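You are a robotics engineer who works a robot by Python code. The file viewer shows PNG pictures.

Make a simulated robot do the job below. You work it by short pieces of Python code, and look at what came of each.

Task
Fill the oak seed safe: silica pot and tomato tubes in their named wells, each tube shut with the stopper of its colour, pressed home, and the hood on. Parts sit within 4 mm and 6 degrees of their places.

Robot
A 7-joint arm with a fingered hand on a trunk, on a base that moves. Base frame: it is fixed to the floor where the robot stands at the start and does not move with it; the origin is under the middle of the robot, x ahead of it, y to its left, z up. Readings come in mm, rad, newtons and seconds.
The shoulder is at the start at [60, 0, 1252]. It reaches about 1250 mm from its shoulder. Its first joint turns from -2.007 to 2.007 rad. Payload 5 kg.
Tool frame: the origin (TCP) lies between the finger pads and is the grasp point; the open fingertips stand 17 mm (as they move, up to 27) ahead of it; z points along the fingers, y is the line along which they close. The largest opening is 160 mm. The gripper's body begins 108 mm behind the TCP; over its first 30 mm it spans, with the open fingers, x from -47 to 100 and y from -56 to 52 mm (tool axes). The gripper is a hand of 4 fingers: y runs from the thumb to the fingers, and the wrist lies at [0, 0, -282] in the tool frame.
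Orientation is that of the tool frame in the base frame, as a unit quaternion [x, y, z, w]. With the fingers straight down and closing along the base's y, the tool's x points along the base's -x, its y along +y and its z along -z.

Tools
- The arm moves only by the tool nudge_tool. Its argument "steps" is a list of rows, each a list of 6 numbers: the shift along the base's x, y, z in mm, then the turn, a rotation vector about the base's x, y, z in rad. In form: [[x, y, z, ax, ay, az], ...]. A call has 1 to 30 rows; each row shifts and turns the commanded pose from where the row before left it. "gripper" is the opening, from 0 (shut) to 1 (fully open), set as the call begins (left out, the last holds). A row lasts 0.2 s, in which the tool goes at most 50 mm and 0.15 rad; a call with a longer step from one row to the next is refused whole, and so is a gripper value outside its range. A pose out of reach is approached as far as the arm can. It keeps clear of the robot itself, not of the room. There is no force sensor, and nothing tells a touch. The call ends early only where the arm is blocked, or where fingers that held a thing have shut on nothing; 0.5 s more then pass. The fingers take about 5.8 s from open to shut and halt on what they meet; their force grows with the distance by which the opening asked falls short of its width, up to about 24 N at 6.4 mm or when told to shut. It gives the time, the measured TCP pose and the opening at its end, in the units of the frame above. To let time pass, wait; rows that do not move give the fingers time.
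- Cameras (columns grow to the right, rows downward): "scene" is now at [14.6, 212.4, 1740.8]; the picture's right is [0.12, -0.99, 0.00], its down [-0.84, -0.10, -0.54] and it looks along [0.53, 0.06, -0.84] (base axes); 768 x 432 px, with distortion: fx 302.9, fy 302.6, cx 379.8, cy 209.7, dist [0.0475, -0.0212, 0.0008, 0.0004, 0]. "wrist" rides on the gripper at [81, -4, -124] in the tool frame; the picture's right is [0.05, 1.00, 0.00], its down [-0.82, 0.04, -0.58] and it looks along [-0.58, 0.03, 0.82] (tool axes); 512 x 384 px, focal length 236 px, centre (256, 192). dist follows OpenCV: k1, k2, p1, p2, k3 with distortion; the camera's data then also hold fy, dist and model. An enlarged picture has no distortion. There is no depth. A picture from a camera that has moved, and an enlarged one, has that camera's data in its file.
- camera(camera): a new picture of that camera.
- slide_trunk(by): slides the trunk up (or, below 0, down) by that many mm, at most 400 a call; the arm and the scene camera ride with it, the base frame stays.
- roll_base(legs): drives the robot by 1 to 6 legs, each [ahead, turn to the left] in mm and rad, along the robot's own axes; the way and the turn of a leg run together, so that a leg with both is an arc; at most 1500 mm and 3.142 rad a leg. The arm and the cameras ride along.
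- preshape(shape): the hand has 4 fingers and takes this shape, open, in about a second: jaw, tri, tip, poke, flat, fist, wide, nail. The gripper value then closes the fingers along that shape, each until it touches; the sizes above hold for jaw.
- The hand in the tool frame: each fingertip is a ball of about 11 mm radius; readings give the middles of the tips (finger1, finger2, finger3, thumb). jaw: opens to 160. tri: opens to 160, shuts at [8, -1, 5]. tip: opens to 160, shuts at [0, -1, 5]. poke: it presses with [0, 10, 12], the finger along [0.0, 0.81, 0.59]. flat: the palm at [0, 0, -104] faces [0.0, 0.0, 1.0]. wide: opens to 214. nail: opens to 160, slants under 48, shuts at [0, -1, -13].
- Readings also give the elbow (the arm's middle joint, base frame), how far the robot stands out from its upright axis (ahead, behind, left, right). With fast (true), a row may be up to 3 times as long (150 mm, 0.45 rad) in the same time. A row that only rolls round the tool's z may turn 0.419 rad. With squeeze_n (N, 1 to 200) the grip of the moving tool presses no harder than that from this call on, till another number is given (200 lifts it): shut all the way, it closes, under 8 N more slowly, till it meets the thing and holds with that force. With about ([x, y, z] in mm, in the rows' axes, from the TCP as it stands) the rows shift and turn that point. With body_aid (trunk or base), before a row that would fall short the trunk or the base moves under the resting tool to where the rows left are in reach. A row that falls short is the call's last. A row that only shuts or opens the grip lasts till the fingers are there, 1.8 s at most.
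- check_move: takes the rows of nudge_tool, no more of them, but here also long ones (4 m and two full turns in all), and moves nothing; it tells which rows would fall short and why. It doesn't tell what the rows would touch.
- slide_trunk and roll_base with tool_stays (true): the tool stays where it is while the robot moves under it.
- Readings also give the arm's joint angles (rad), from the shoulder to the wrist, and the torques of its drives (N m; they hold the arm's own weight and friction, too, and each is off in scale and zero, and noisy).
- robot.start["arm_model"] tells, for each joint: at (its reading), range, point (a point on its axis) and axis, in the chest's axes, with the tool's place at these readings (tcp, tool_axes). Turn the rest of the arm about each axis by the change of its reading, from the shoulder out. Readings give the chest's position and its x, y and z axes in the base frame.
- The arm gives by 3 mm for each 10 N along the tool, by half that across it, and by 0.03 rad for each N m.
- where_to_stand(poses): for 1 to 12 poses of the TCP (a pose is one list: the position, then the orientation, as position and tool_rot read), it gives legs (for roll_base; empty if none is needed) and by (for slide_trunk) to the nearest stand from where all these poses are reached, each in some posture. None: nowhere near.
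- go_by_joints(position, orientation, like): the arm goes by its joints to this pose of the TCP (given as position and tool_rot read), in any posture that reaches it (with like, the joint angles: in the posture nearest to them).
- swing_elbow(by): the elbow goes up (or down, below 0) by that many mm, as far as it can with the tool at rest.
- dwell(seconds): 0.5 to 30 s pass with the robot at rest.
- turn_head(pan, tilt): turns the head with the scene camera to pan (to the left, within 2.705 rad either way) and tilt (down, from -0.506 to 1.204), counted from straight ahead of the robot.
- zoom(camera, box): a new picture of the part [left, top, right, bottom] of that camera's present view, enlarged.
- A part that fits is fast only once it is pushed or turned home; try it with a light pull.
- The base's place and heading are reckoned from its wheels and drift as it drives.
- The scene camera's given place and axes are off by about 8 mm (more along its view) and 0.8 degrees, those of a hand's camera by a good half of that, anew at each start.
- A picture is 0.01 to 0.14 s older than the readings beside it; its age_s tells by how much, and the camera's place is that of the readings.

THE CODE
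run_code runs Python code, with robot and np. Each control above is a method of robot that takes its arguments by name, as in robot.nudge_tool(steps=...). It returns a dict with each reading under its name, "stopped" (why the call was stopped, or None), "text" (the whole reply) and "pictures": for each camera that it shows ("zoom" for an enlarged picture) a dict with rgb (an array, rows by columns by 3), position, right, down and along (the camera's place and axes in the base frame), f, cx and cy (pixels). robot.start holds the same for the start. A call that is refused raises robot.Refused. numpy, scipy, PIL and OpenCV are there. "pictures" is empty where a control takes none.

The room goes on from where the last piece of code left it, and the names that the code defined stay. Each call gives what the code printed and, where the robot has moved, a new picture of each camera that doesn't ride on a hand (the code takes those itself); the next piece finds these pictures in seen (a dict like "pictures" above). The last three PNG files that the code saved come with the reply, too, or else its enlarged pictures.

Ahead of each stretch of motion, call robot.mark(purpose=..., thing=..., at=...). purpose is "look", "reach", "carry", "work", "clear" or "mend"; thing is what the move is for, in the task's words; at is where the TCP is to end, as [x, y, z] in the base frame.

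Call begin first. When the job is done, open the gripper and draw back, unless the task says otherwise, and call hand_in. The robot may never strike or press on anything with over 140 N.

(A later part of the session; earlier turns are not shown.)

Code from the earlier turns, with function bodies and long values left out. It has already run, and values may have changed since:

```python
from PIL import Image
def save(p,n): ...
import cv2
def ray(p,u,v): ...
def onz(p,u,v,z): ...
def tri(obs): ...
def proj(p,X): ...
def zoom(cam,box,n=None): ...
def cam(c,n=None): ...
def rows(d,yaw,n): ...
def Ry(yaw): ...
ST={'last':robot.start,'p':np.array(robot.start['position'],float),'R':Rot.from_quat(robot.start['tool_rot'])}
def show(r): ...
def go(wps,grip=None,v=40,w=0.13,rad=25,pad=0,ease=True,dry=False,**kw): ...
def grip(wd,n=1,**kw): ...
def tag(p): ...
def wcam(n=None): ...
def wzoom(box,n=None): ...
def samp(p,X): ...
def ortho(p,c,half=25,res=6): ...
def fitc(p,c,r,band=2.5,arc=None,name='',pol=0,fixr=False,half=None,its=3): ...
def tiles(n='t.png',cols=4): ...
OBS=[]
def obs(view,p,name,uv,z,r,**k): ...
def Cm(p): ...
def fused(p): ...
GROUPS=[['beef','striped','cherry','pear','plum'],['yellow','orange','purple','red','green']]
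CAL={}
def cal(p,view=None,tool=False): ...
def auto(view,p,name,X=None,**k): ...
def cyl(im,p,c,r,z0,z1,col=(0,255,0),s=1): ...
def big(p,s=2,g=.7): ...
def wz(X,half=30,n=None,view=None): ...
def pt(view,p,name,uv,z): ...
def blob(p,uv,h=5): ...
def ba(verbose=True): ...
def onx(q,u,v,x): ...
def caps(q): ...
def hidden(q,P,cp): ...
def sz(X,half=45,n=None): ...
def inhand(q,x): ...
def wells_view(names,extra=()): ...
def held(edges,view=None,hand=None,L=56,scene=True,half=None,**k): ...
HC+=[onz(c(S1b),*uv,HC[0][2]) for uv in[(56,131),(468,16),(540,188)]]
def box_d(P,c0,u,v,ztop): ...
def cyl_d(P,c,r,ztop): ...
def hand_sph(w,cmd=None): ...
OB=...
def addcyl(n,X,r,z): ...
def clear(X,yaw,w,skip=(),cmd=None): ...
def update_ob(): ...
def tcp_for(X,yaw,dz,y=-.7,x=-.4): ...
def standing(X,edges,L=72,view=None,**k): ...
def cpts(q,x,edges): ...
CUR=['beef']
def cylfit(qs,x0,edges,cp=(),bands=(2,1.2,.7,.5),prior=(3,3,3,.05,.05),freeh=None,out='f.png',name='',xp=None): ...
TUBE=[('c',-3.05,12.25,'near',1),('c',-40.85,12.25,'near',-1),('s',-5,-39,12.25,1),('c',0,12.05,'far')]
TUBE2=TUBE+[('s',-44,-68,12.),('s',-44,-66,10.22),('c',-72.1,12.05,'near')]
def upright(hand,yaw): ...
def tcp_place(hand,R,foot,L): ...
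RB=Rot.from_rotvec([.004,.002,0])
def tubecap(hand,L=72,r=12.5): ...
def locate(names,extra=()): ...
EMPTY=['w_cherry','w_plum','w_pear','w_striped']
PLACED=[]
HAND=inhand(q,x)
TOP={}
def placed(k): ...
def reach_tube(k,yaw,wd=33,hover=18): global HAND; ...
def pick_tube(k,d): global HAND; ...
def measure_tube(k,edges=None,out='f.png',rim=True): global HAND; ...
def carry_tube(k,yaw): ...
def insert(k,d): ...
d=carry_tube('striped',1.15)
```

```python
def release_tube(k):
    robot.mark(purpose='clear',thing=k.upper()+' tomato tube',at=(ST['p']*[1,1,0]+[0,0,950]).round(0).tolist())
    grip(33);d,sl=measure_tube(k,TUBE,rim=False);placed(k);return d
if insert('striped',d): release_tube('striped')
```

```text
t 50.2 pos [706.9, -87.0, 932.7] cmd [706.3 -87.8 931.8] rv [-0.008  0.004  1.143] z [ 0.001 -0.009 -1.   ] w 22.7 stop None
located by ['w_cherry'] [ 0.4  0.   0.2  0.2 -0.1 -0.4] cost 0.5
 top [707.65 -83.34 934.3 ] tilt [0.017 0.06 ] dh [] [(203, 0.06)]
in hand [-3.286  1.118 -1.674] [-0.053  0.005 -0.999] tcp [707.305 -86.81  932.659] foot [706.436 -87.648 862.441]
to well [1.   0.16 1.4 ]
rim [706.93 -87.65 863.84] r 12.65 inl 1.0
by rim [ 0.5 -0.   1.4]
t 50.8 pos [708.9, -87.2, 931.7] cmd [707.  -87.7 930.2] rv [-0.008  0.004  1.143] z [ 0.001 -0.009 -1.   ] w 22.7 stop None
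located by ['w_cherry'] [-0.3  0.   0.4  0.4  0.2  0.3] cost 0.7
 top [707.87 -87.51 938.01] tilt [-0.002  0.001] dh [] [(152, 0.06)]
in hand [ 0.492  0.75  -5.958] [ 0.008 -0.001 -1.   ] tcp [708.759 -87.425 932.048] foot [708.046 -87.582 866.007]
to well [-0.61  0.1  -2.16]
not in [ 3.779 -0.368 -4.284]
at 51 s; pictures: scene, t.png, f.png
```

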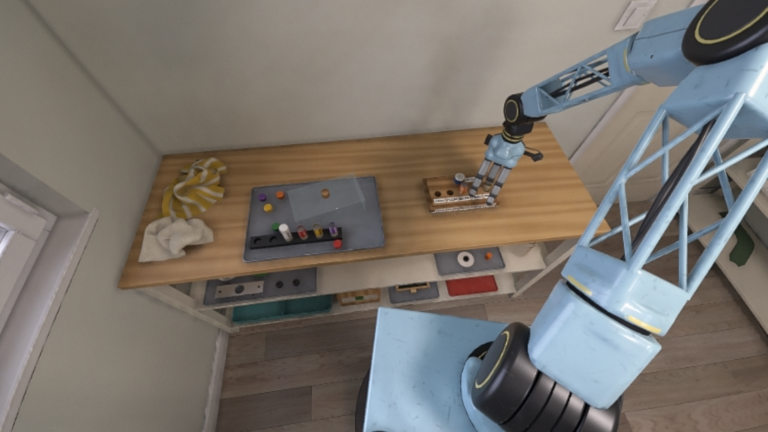

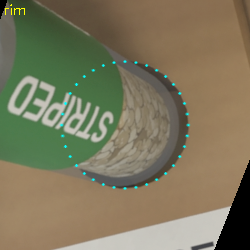

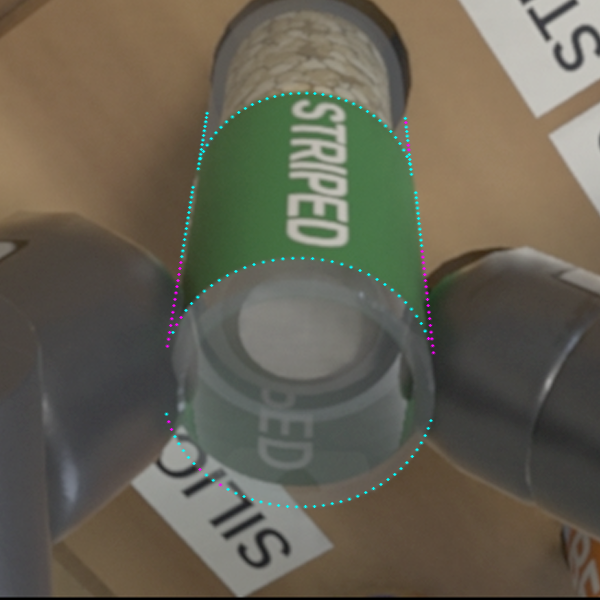

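```python
TUBE3=TUBE+[('s',-44,-60,12.)]
def insert(k,d):
    if np.linalg.norm(d[:2])>1.0 or d[2]<-7.5:
        go([(ST['p']+d+[0,0,4.3],None,4)]);d,sl=measure_tube(k,TUBE3)
        if np.abs(sl).max()>1.3: print('fit?',sl);return False
    if np.linalg.norm(d[:2])>1.4: print('off');return False
    p0=ST['p']+d*[1,1,0]
    go([(p0+[0,0,-.4],None,2),(p0+[0,0,d[2]-3],None,3)],rad=0);d,sl=measure_tube(k,TUBE3,rim=False)
    if abs(sl[2])>1.3 or d[2]<.5: print('not in',sl);return False
    go([(ST['p']+[np.clip(d[0]*.5,-.4,.4),np.clip(d[1]*.5,-.4,.4),d[2]-29.5],None,9)]);d,sl=measure_tube(k,TUBE,rim=False)
    return d[2]>26
if insert('striped',np.array([-.7,0,-2.2])): release_tube('striped')
```

```text
t 51.7 pos [707.0, -88.1, 926.1] cmd [706.3 -87.7 925. ] rv [-0.006  0.     1.146] z [ 0.003 -0.005 -1.   ] w 22.7 stop None
located by ['w_cherry'] [ 0.3 -0.2 -0.2 -0.3 -0.2 -0.3] cost 0.3
 top [706.43 -88.23 931.93] tilt [-0.003 -0.004] dh [] [(148, 0.04)]
in hand [ 0.671  0.699 -6.285] [ 0.01  -0.003 -1.   ] tcp [707.357 -87.949 925.645] foot [706.644 -87.962 859.931]
to well [0.79 0.48 3.91]
t 52.7 pos [707.6, -86.6, 900.3] cmd [706.7 -87.5 899.4] rv [-0.008  0.004  1.143] z [ 0.001 -0.009 -1.   ] w 22.6 stop None
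located by ['w_cherry'] [ 0.2 -0.4  0.3  0.2  0.  -0.1] cost 5.9
 top [706.33 -87.04 907.09] tilt [-0.002 -0.003] dh [] [(133, 0.05)]
in hand [ 0.792  0.784 -6.707] [ 0.011 -0.003 -1.   ] tcp [707.377 -86.703 900.38 ] foot [706.49  -86.834 835.09 ]
to well [ 0.94 -0.65 28.75]
t 54.2 pos [707.7, -86.6, 898.7] cmd [706.7 -87.5 899.4] rv [-0.006  0.002  1.145] z [ 0.002 -0.006 -1.   ] w 32.8 stop None
[[30.0, 121.5, -12.0], [0.0, 27.8, 5.8], [-29.7, 122.2, -12.4], [0.6, -28.9, 3.8]]
located by ['w_cherry'] [-0.  -0.1  0.5  0.5  0.1  0. ] cost 1.6
 top [706.56 -88.22 906.93] tilt [-0.004 -0.011] dh [] [(165, 0.07)]
in hand [ 1.338  0.732 -7.01 ] [ 0.017 -0.005 -1.   ] tcp [707.789 -87.349 899.919] foot [706.815 -87.452 834.939]
to well [ 0.62 -0.03 28.9 ]
at 54 s; pictures: scene, f.png
```

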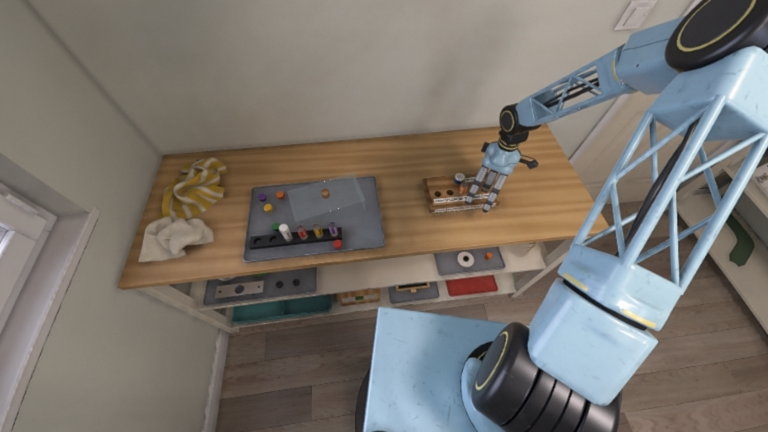

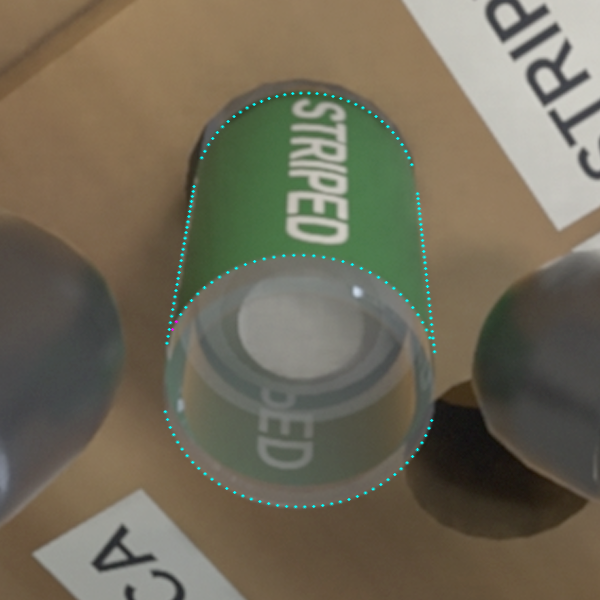

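```python
update_ob()
d=reach_tube('plum',1.15);print(d)
w=wcam('w.png')
if np.linalg.norm(d[:2])<4: ok=pick_tube('plum',d);print(ok)
```

```text
[(15.8, 'hood'), (16.2, 'pear')]
t 58.3 pos [476.2, 421.6, 922.0] cmd [475.3 421.2 920.9] rv [0.    0.004 1.153] z [-0.003 -0.002 -1.   ] w 31.9 stop None
 top [474.03 421.39 902.18] tilt [-0.003 -0.002] dh [] [(160, 0.06)]
in hand [ 1.004  1.771 19.836] [ 0.008  0.004 -1.   ] tcp [476.14  421.66  922.009] foot [474.222 421.564 830.183]
[ -1.28   -0.857 -24.826]
t 59.4 pos [475.4, 420.0, 897.5] cmd [474.  420.4 897.1] rv [0.    0.004 1.155] z [-0.003 -0.002 -1.   ] w 31.9 stop None
 top [474.48 420.81 902.65] tilt [-0.006 -0.007] dh [] [(161, 0.05)]
in hand [-1.18   1.342 -5.13 ] [ 0.011  0.005 -1.   ] tcp [475.212 419.178 897.524] foot [474.902 421.285 830.656]
t 61.0 pos [475.4, 420.0, 897.6] cmd [474.  420.4 897.1] rv [0.    0.002 1.155] z [-0.002 -0.001 -1.   ] w 20.8 stop None
[[31.0, 109.1, -2.4], [-0.4, 21.1, 6.4], [-30.1, 108.8, -1.5], [-0.3, -20.4, 3.9]]
t 62.4 pos [475.6, 420.5, 959.5] cmd [474.  420.4 957.1] rv [-0.002  0.002  1.155] z [-0.001 -0.003 -1.   ] w 20.7 stop None
 top [474.36 422.   964.7 ] tilt [-0.016  0.004] dh [] [(124, 0.05)]
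in hand [-1.158  1.539 -5.808] [ 0.005  0.017 -1.   ] tcp [475.287 420.308 958.896] foot [475.507 421.683 892.711]
 top [474.36 422.05 964.65] tilt [-0.016  0.007] dh [] [(217, 0.04)]
in hand [-1.199  1.555 -5.758] [ 0.002  0.018 -1.   ] tcp [475.287 420.308 958.896] foot [475.505 421.518 892.662]
True
at 62 s; pictures: scene, w.png, z1.png, f.png
```

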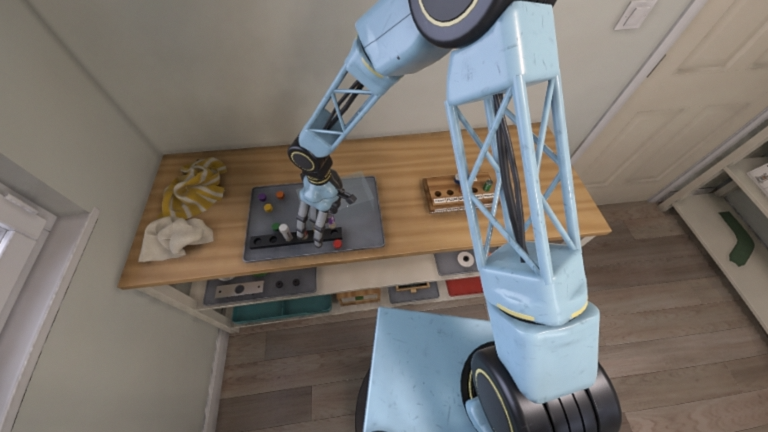

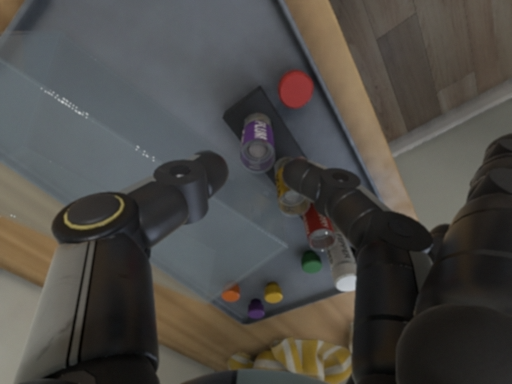

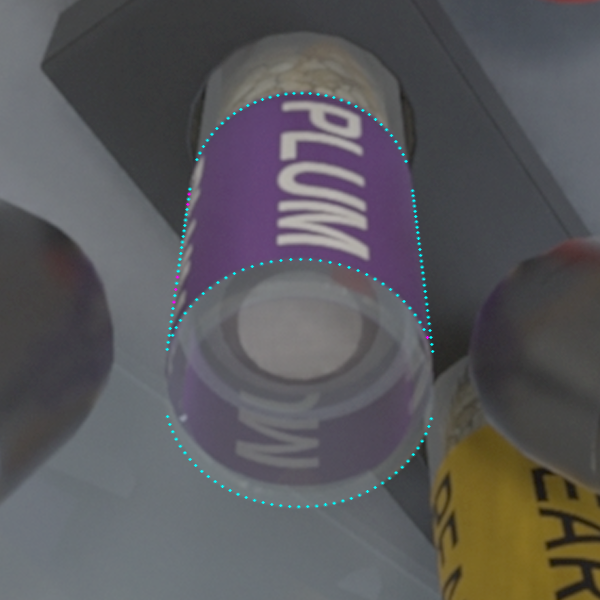

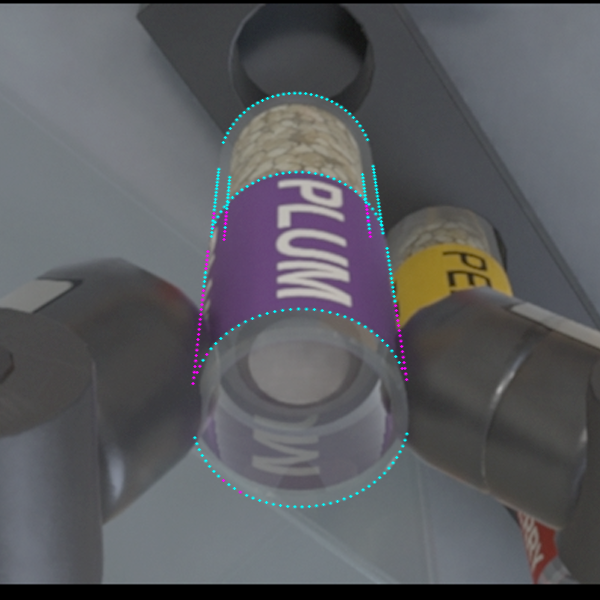

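```python
h0=HAND
d=carry_tube('plum',1.2)
if np.abs(HAND[0]-h0[0]).max()<1.2 and np.linalg.norm(d[:2])<3:
    if insert('plum',d): release_tube('plum')
```

```text
[676.513  38.924 937.076] [(10.9, 'pot'), (11.6, 'p_beef')]
t 65.9 pos [674.2, 39.0, 937.7] cmd [675.3  38.9 936.6] rv [0.013 0.015 1.198] z [-0.018  0.002 -1.   ] w 20.7 stop None
located by ['w_pear'] [ 1.1  1.   0.1  0.3 -0.4  0.5] cost 2.9
 top [674.86  41.96 943.89] tilt [0.    0.003] dh [] [(233, 0.05)]
in hand [-1.06   1.488 -6.083] [ 0.002  0.019 -1.   ] tcp [675.746  40.449 937.789] foot [674.837  41.777 871.893]
to well [ 0.76 -1.2  -8.04]
rim [675.63  40.53 863.86] r 12.66 inl 1.0
by rim [ 0.79 -1.25 -8.04]
t 66.7 pos [677.0, 37.8, 933.7] cmd [676.1  37.7 932.8] rv [0.013 0.015 1.198] z [-0.018  0.002 -1.   ] w 20.7 stop None
located by ['w_pear'] [ 0.3  0.6  0.1  0.2 -0.1  0.2] cost 0.6
 top [676.05  40.27 939.68] tilt [-0.     0.001] dh [] [(151, 0.06)]
in hand [-1.     1.481 -6.162] [ 0.004  0.019 -1.   ] tcp [676.948  38.804 933.493] foot [676.072  40.171 867.675]
to well [-0.47  0.41 -3.82]
rim [675.72  40.44 863.86] r 12.66 inl 1.0
by rim [-0.36  0.27 -3.82]
t 67.7 pos [675.9, 37.2, 927.1] cmd [675.7  38.  926. ] rv [0.013 0.015 1.198] z [-0.018  0.002 -1.   ] w 20.7 stop None
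located by ['w_pear'] [ 0.9  0.8  0.1  0.2 -0.3  0.5] cost 2.0
 top [676.39  40.25 933.59] tilt [-0.001 -0.002] dh [] [(150, 0.06)]
in hand [-0.941  1.463 -6.255] [ 0.006  0.018 -1.   ] tcp [677.295  38.853 927.318] foot [676.466  40.362 861.595]
to well [-0.87  0.22  2.26]
t 68.8 pos [676.9, 38.9, 900.0] cmd [675.3  38.1 898.8] rv [0.013 0.015 1.198] z [-0.018  0.002 -1.   ] w 20.5 stop None
located by ['w_pear'] [ 0.7  0.9  0.1  0.1 -0.1  0.4] cost 1.6
 top [676.65  40.98 907.28] tilt [0.006 0.002] dh [] [(130, 0.06)]
in hand [-0.831  1.488 -6.984] [ 0.001  0.013 -1.   ] tcp [677.606  39.682 900.276] foot [676.206  40.836 835.282]
to well [-0.61 -0.26 28.58]
t 70.3 pos [676.0, 37.8, 898.7] cmd [675.3  38.1 898.8] rv [0.013 0.015 1.198] z [-0.018  0.002 -1.   ] w 33.6 stop None
[[29.3, 121.9, -12.2], [0.0, 26.7, 5.8], [-30.0, 122.3, -12.2], [-0.1, -29.2, 3.7]]
located by ['w_cherry', 'w_pear'] [ 0.8  1.5  0.3  0.1 -0.2  0.8] cost 3.7
 top [676.09  40.83 907.14] tilt [-0.003 -0.009] dh [] [(154, 0.06)]
in hand [-1.016  1.91  -8.084] [ 0.015  0.016 -1.   ] tcp [677.358  39.205 899.026] foot [676.28   41.503 835.14 ]
to well [-0.68 -0.92 28.72]
at 70 s; pictures: scene, t.png, f.png
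```

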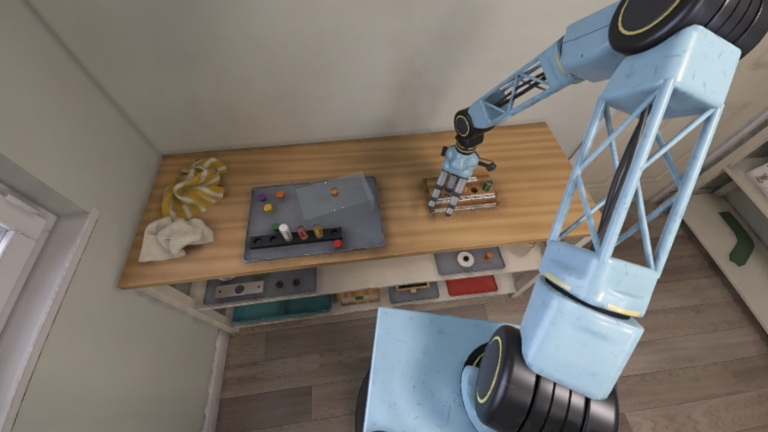

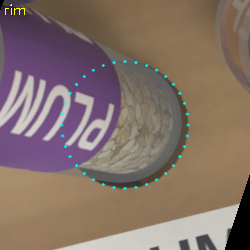

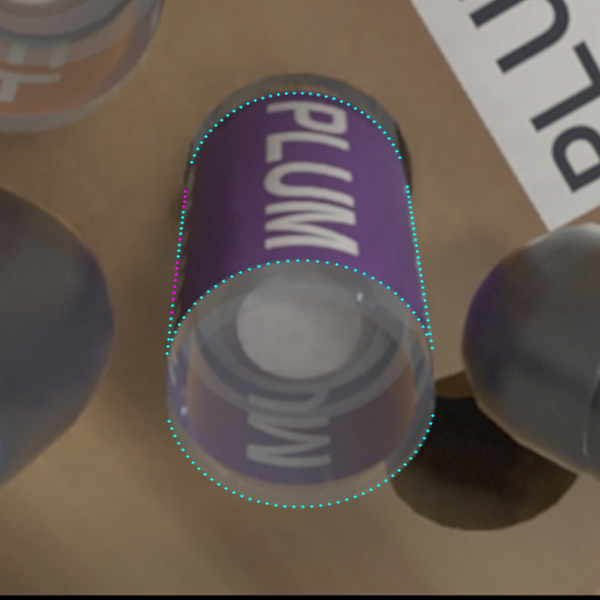

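```python
Sh=zoom('scene',[270,162,400,252]);q=cal(Sh);im=big(Sh,2)
cv2.polylines(im,[(proj(q,HC)*2).astype(np.int32)],True,(0,255,0),1);Image.fromarray(im).save('z1.png')
im=big(w,3);cv2.polylines(im,[(proj(cal(w),HC)*3).astype(np.int32)],True,(0,255,0),1);Image.fromarray(im).save('z2.png')
print(Sh['position'],ST['last']['text'])
```

```text
[  14.7  212.  1740.9] clock: 70.3
position: [676.0, 37.8, 898.7]
tool_rot: [-0.564, 0.826, 0.006, -0.007]
gripper_width: 33.6
shape: tip
fingertips: [[29.3, 121.9, -12.2], [0.0, 26.7, 5.8], [-30.0, 122.3, -12.2], [-0.1, -29.2, 3.7]]
joint angles: [0.302, 0.845, 0.466, 1.908, -0.668, 0.567, -2.155]
joint torques: [2.01, -38.52, 6.46, -3.81, -0.07, 0.06, 0.11]
elbow: [447.2, -100.6, 1554.2]
joints allow a turn about the tool's z of: [6.283, -1.222]
trunk travel left (down, up): [-607.0, 383.0]
robot x, y, heading: [-1.4, -2.5, -0.004]
stands out: [760.0, 310.0, 350.0, 350.0]
chest position: [-0.2, 0.6, 1253.2]
chest axes: [[1.0, 0.0, -0.0001], [0.0, 1.0, 0.0], [0.0001, 0.0, 1.0]]
head pan, tilt: [0.115, 1.004]
at 70 s; pictures: z1.png, z2.png
```

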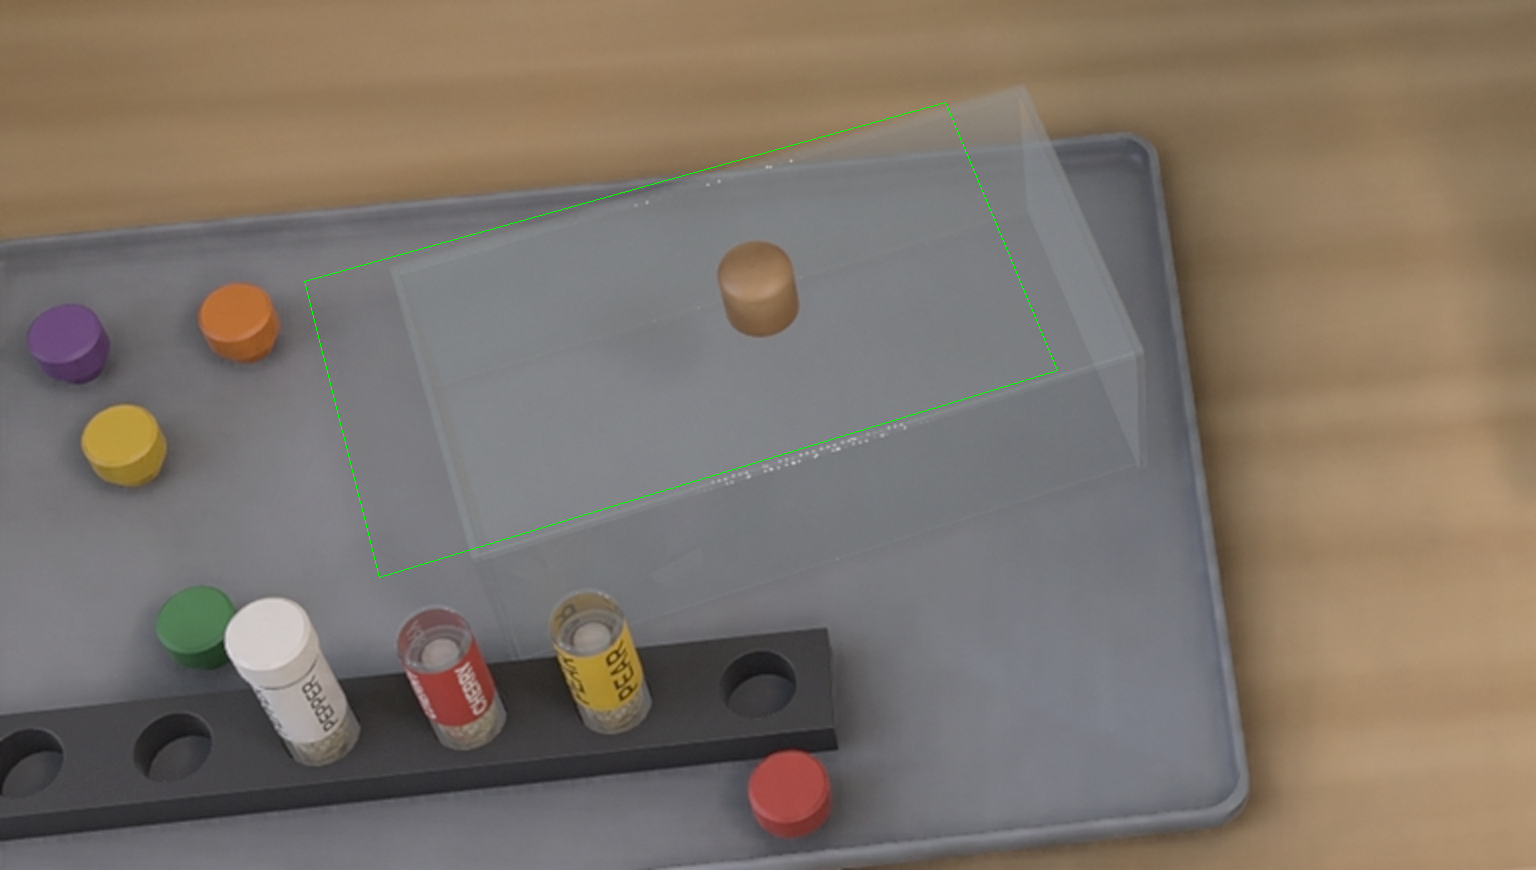

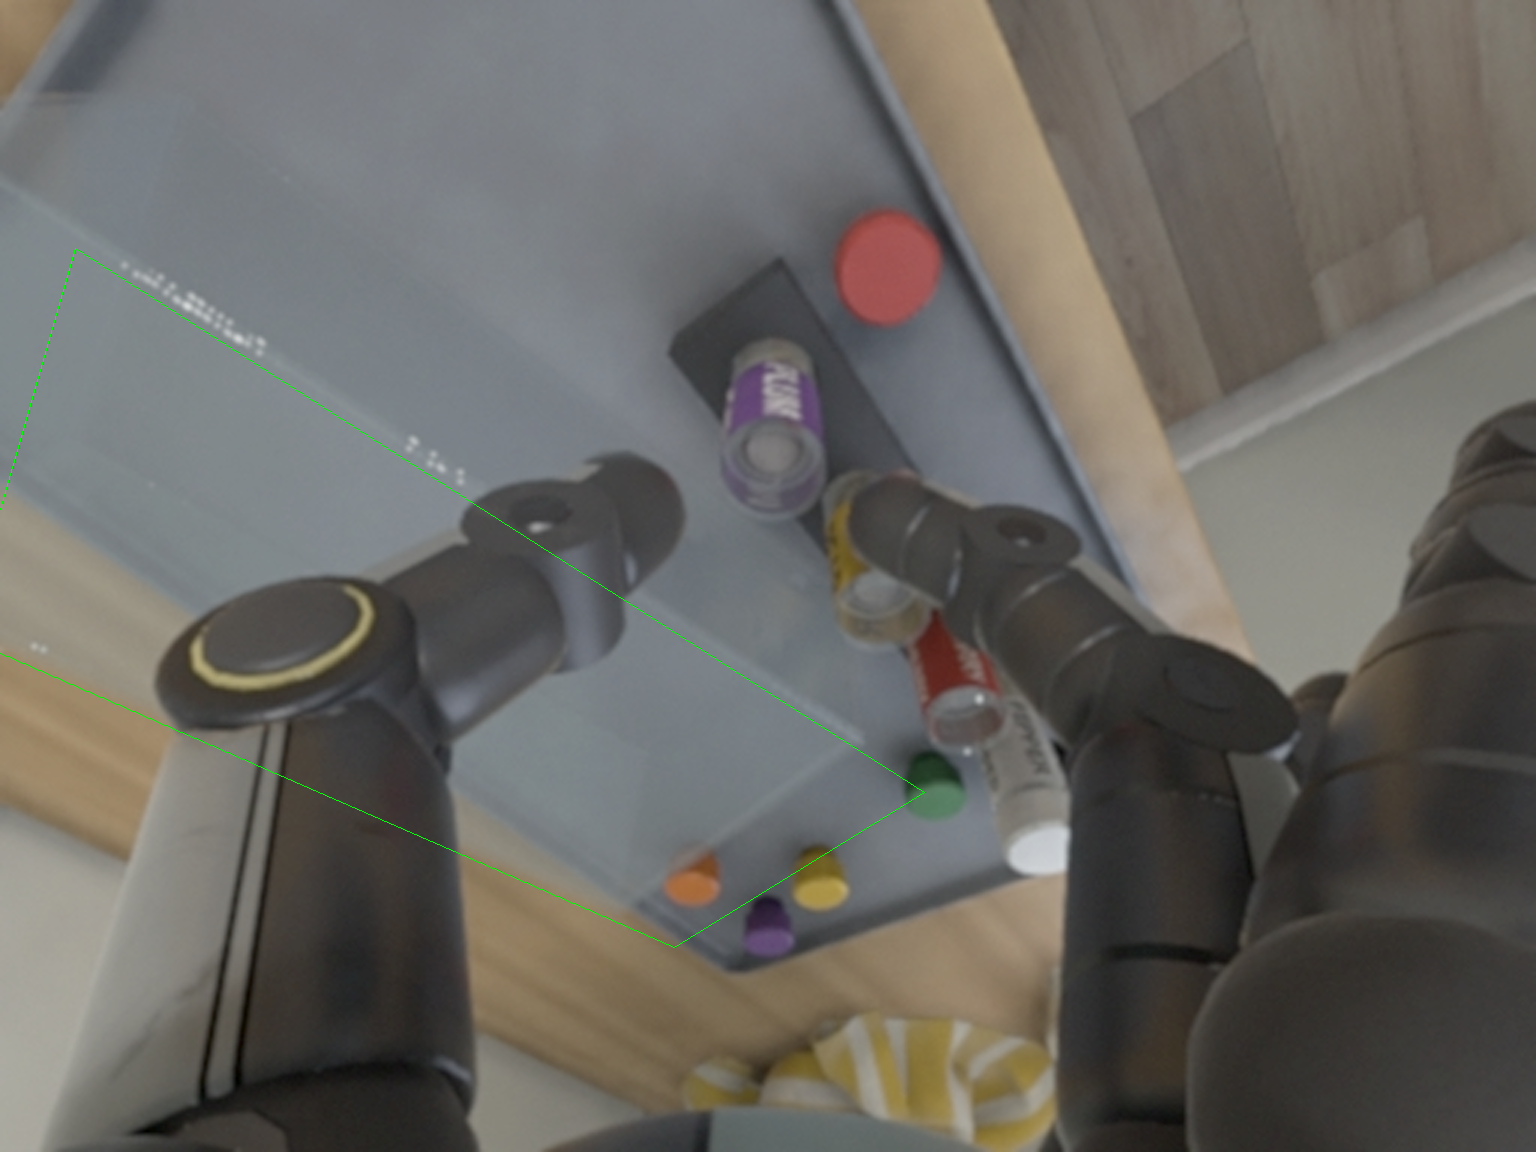

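```python
hz=HC[0][2];old=np.array(HC)
HC[:]=[onz(q,u/2,v_/2,hz) for u,v_ in[(473,559),(390,269),(1024,86),(1143,350)]];print(np.array(HC),np.array(HC)-old)
gone=[]
for k in['pear','cherry']:
    gone.append(k)
    for yaw in(.85,.9,.95,1.0,1.05,1.15):print(k,yaw,clear(CAL['X'][k][:3]-[0,0,2],yaw,32,gone,0))
for k in GROUPS[1]+['pepper','pear','cherry']:
    X=CAL['X'][k];cc,_=fitc(cal(sz(X,30)),X[:3],X[3],name=k);print('   moved',(cc-X[:3]).round(1))
tiles()
```

```text
[[479.575 512.371 904.09 ]
 [592.862 571.923 904.09 ]
 [703.44  361.412 904.09 ]
 [590.749 302.048 904.09 ]] [[ 10.633 -28.932   0.   ]
 [  9.145 -28.602  -0.   ]
 [ 11.366 -27.524   0.   ]
 [ 12.125 -28.296   0.   ]]
pear 0.85 [(2.5, 'pepper'), (5.4, 'cherry')]
pear 0.9 [(7.1, 'pepper'), (7.4, 'cherry')]
pear 0.95 [(7.5, 'hood'), (9.3, 'cherry')]
pear 1.0 [(6.1, 'hood'), (11.2, 'cherry')]
pear 1.05 [(4.8, 'hood'), (13.0, 'cherry')]
pear 1.15 [(2.2, 'hood'), (16.4, 'cherry')]
cherry 0.85 [(-1.2, 'hood'), (3.3, 'pepper')]
cherry 0.9 [(-2.6, 'hood'), (5.5, 'pepper')]
cherry 0.95 [(-4.0, 'hood'), (7.5, 'pepper')]
cherry 1.0 [(-5.4, 'hood'), (9.4, 'pepper')]
cherry 1.05 [(-6.7, 'hood'), (11.3, 'pepper')]
cherry 1.15 [(-9.3, 'hood'), (14.6, 'pepper')]
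yellow [544.99 672.7  849.67] r 13.48 inl 1.0
   moved [-0.1  0.2  0. ]
orange [603.69 647.45 849.67] r 13.49 inl 1.0
   moved [-0.   0.4  0. ]
purple [586.64 707.82 849.66] r 13.52 inl 0.98
   moved [-0.   0.3  0. ]
red [435.32 403.28 849.66] r 13.53 inl 1.0
   moved [-0.  0.  0.]
green [473.92 622.03 849.66] r 13.51 inl 0.92
   moved [0.1 0.1 0. ]
pepper [437.92 567.34 914.94] r 13.51 inl 0.98
   moved [-0.  0.  0.]
pear [462.37 470.52 898.91] r 12.23 inl 0.93
   moved [0.2 0.2 0. ]
cherry [450.19 518.98 898.94] r 12.21 inl 0.94
   moved [-0.   0.1  0. ]
at 70 s; pictures: t.png
```

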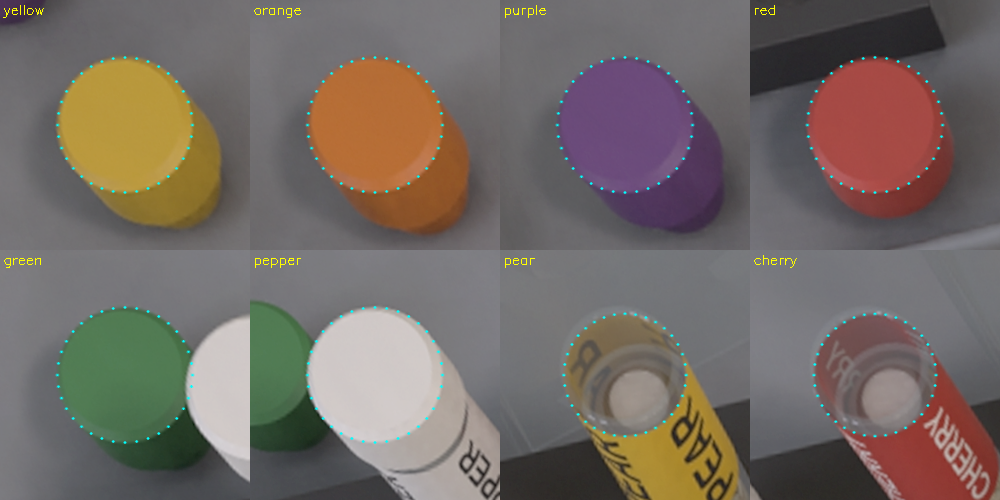

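```python
for yaw in np.arange(-1.1,-.2,.1):print('cherry',round(yaw,2),clear(CAL['X']['cherry'][:3]-[0,0,2],yaw,33,['pear','cherry'],0))
d=reach_tube('pear',0.94,wd=32);print(d)
w=wcam();im=big(w,2);cv2.polylines(im,[(proj(cal(w),HC)*2).astype(np.int32)],True,(0,255,0),1);Image.fromarray(im).save('z2.png')
```

```text
cherry -1.1 [(-22.1, 'hood'), (27.4, 'pepper')]
cherry -1.0 [(-13.1, 'hood'), (24.7, 'pepper')]
cherry -0.9 [(-4.1, 'hood'), (21.8, 'pepper')]
cherry -0.8 [(5.6, 'hood'), (19.0, 'pepper')]
cherry -0.7 [(15.4, 'hood'), (16.1, 'pepper')]
cherry -0.6 [(12.8, 'pepper'), (22.0, 'hood')]
cherry -0.5 [(9.2, 'pepper'), (24.4, 'hood')]
cherry -0.4 [(5.3, 'pepper'), (26.8, 'hood')]
cherry -0.3 [(0.9, 'pepper'), (29.0, 'hood')]
[(7.8, 'hood'), (8.9, 'cherry')]
t 74.2 pos [464.6, 471.3, 921.5] cmd [462.8 469.5 920.9] rv [0.002 0.    0.936] z [-0.001  0.002 -1.   ] w 33.8 stop None
 top [462.39 470.33 902.16] tilt [-0.004 -0.003] dh [] [(167, 0.05)]
in hand [ 2.228  1.235 19.394] [ 0.004  0.003 -1.   ] tcp [464.729 471.368 921.551] foot [462.655 470.515 830.16 ]
[ -1.647  -1.793 -24.392]
at 74 s; pictures: scene, f.png, z2.png
```

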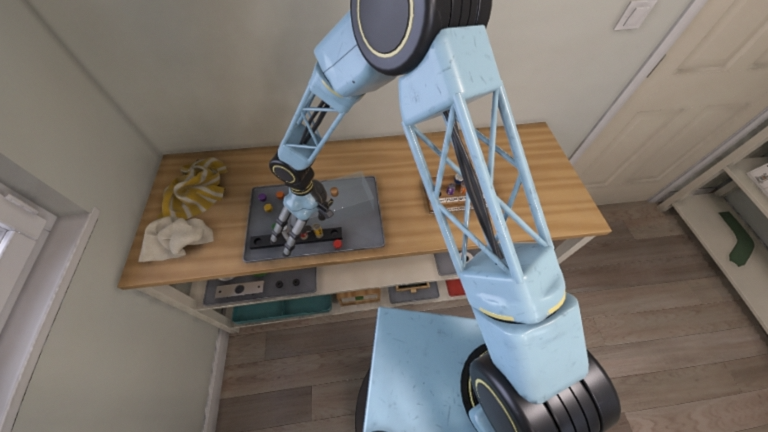

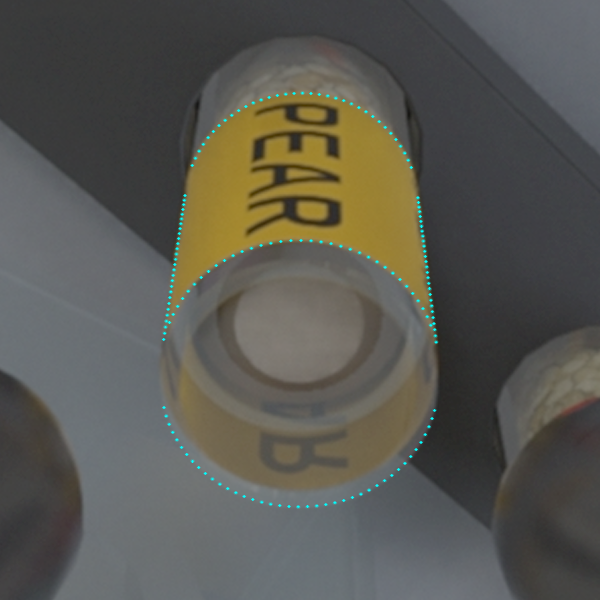

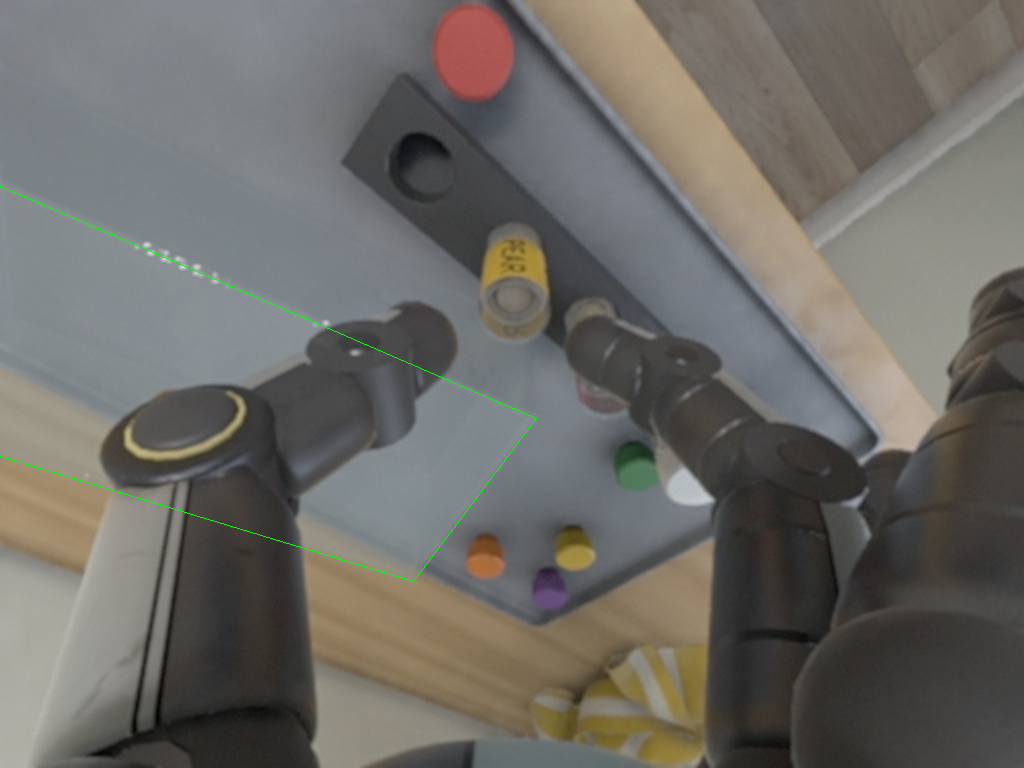

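```python
ok=pick_tube('pear',d);print(ok)
if ok:
    h0=HAND;d=carry_tube('pear',1.2);print(HAND[0]-h0[0])
```

```text
t 75.2 pos [461.5, 469.4, 898.2] cmd [461.2 467.7 897.5] rv [0.002 0.    0.936] z [-0.001  0.002 -1.   ] w 33.8 stop None
 top [461.74 469.27 902.87] tilt [-0.004 -0.005] dh [] [(167, 0.05)]
in hand [-0.377  0.273 -4.438] [ 0.006  0.002 -1.   ] tcp [461.733 468.81  898.436] foot [462.011 469.633 830.875]
t 76.6 pos [461.7, 469.0, 898.3] cmd [461.2 467.7 897.5] rv [ 0.002 -0.002  0.936] z [ 0.001  0.003 -1.   ] w 20.0 stop None
[[30.2, 112.5, -4.7], [-0.1, 18.8, 6.6], [-30.1, 112.8, -4.7], [-0.2, -22.1, 3.9]]
t 78.1 pos [462.7, 467.2, 957.1] cmd [461.2 467.7 957.5] rv [ 0.002 -0.002  0.936] z [ 0.001  0.003 -1.   ] w 20.0 stop None
 top [463.19 468.55 961.84] tilt [-0.02   0.007] dh [] [(130, 0.05)]
in hand [-0.677  0.441 -4.58 ] [ 0.005  0.021 -1.   ] tcp [463.149 467.749 957.261] foot [464.647 468.014 889.858]
 top [463.22 468.63 961.73] tilt [-0.021  0.01 ] dh [] [(223, 0.04)]
in hand [-0.763  0.468 -4.468] [ 0.003  0.023 -1.   ] tcp [463.149 467.749 957.261] foot [464.724 467.918 889.749]
True
[696.904 -45.63  938.371] [(11.7, 'p_striped'), (13.1, 'p_beef')]
t 82.2 pos [696.0, -45.9, 938.6] cmd [695.7 -45.6 937.9] rv [0.019 0.019 1.204] z [-0.025  0.005 -1.   ] w 20.0 stop None
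no landmarks
 top [695.95 -45.7  943.84] tilt [ 0.001 -0.001] dh [] [(226, 0.05)]
in hand [-0.493  0.372 -5.023] [ 0.004  0.023 -1.   ] tcp [695.994 -46.265 938.814] foot [695.853 -45.61  871.843]
to well [ 0.99  0.84 -8.  ]
rim [696.11 -45.05 863.85] r 12.66 inl 1.0
by rim [ 0.26  0.56 -8.  ]
[ 0.27  -0.096 -0.555]
at 82 s; pictures: scene, z1.png, f.png, t.png
```

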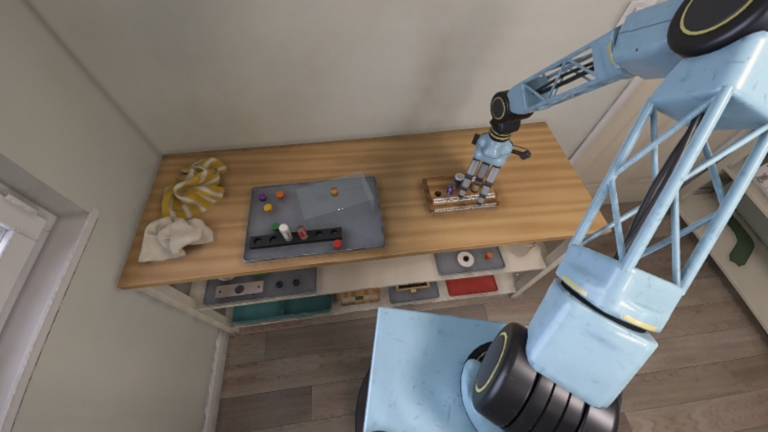

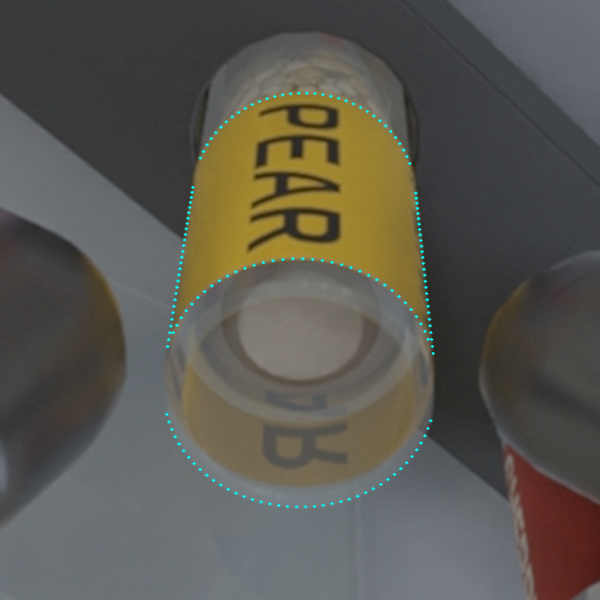

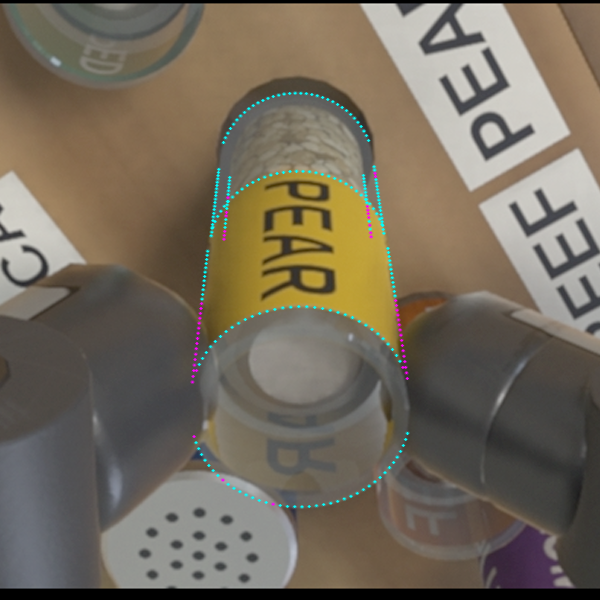

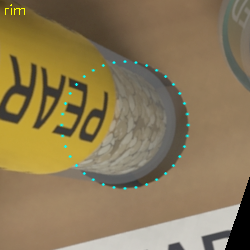

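```python
if insert('pear',d):
    dd=release_tube('pear')
    if dd[2]>27:
        d=reach_tube('cherry',-0.65);print(d)
        w=wcam();im=big(w,2);cv2.polylines(im,[(proj(cal(w),HC)*2).astype(np.int32)],True,(0,255,0),1);Image.fromarray(im).save('z2.png')
```

```text
t 82.8 pos [697.4, -44.6, 934.1] cmd [696.  -45.1 934.2] rv [0.021 0.019 1.201] z [-0.026  0.006 -1.   ] w 20.0 stop None
no landmarks
 top [697.11 -44.24 940.02] tilt [ 0.002 -0.007] dh [] [(145, 0.04)]
in hand [-0.263  0.312 -5.404] [ 0.009  0.023 -1.   ] tcp [697.158 -44.564 934.614] foot [696.96  -43.739 868.025]
to well [-0.11 -1.04 -4.18]
rim [696.8  -45.6  863.85] r 12.66 inl 1.0
by rim [-0.16 -1.86 -4.18]
off
at 83 s; pictures: scene, f.png, t.png
```

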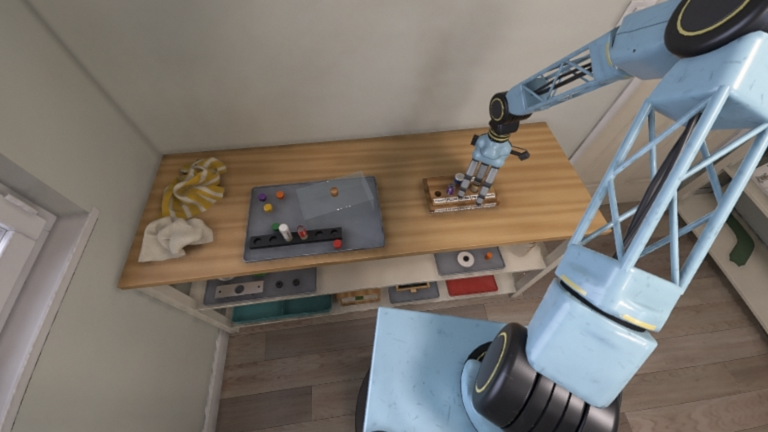

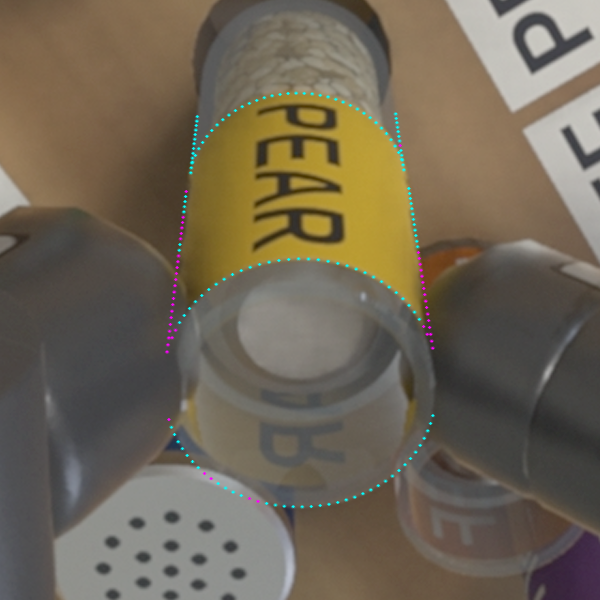

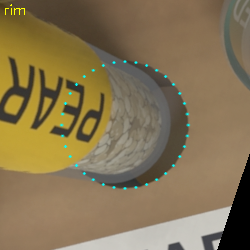

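```python
def enter(k,d):
    p0=ST['p']+d*[1,1,0]
    go([(p0+[0,0,-.4],None,2),(p0+[0,0,d[2]-3],None,3)],rad=0);d,sl=measure_tube(k,TUBE3,rim=False)
    if abs(sl[2])>1.3 or d[2]<.5: print('not in',sl);return False
    go([(ST['p']+[np.clip(d[0]*.5,-.4,.4),np.clip(d[1]*.5,-.4,.4),d[2]-29.3],None,9)]);d,sl=measure_tube(k,TUBE,rim=False)
    return d[2]>26
if enter('pear',np.array([-.15,-1.3,-4.2])):
    dd=release_tube('pear')
    if dd[2]>27:
        d=reach_tube('cherry',-0.65);print(d)
        w=wcam();im=big(w,2);cv2.polylines(im,[(proj(cal(w),HC)*2).astype(np.int32)],True,(0,255,0),1);Image.fromarray(im).save('z2.png')
```

```text
t 83.6 pos [696.6, -46.4, 926.8] cmd [695.8 -46.4 927. ] rv [0.021 0.019 1.201] z [-0.026  0.006 -1.   ] w 20.0 stop None
no landmarks
 top [696.73 -46.   933.04] tilt [ 0.002 -0.005] dh [] [(147, 0.05)]
in hand [-0.228  0.271 -5.502] [ 0.008  0.022 -1.   ] tcp [696.76  -46.28  927.532] foot [696.565 -45.612 861.039]
to well [0.28 0.84 2.81]
t 84.6 pos [696.2, -44.5, 901.8] cmd [696.  -46.  900.5] rv [0.023 0.019 1.204] z [-0.027  0.008 -1.   ] w 20.0 stop None
no landmarks
 top [696.3  -44.22 907.48] tilt [ 0.006 -0.009] dh [] [(127, 0.07)]
in hand [-0.231  0.325 -5.435] [ 0.009  0.018 -1.   ] tcp [696.378 -44.513 902.042] foot [695.881 -43.589 835.487]
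to well [ 0.97 -1.19 28.36]
t 86.4 pos [696.0, -44.7, 902.1] cmd [696.  -46.  900.5] rv [0.021 0.019 1.201] z [-0.026  0.006 -1.   ] w 32.5 stop None
[[29.6, 121.7, -10.9], [-0.3, 26.9, 6.9], [-30.2, 124.2, -14.0], [-0.5, -28.8, 3.8]]
no landmarks
 top [696.01 -44.68 906.94] tilt [ 0.   -0.01] dh [] [(161, 0.07)]
in hand [ 0.027  0.403 -4.652] [ 0.013  0.022 -1.   ] tcp [696.277 -44.774 902.282] foot [696.007 -43.937 834.947]
to well [ 0.84 -0.84 28.9 ]
[(14.5, 'pepper'), (20.3, 'hood')]
t 91.0 pos [450.2, 518.9, 922.5] cmd [449.4 518.2 920.9] rv [-0.002  0.004 -0.647] z [-0.004 -0.001 -1.   ] w 32.6 stop None
 top [451.01 518.64 901.8 ] tilt [-0.004  0.004] dh [] [(166, 0.05)]
in hand [-1.404 -0.358 21.028] [ 0.009 -0.003 -1.   ] tcp [450.206 519.787 922.827] foot [451.306 518.387 829.797]
[  0.044  -1.817 -26.032]
at 91 s; pictures: scene, f.png, z2.png
```

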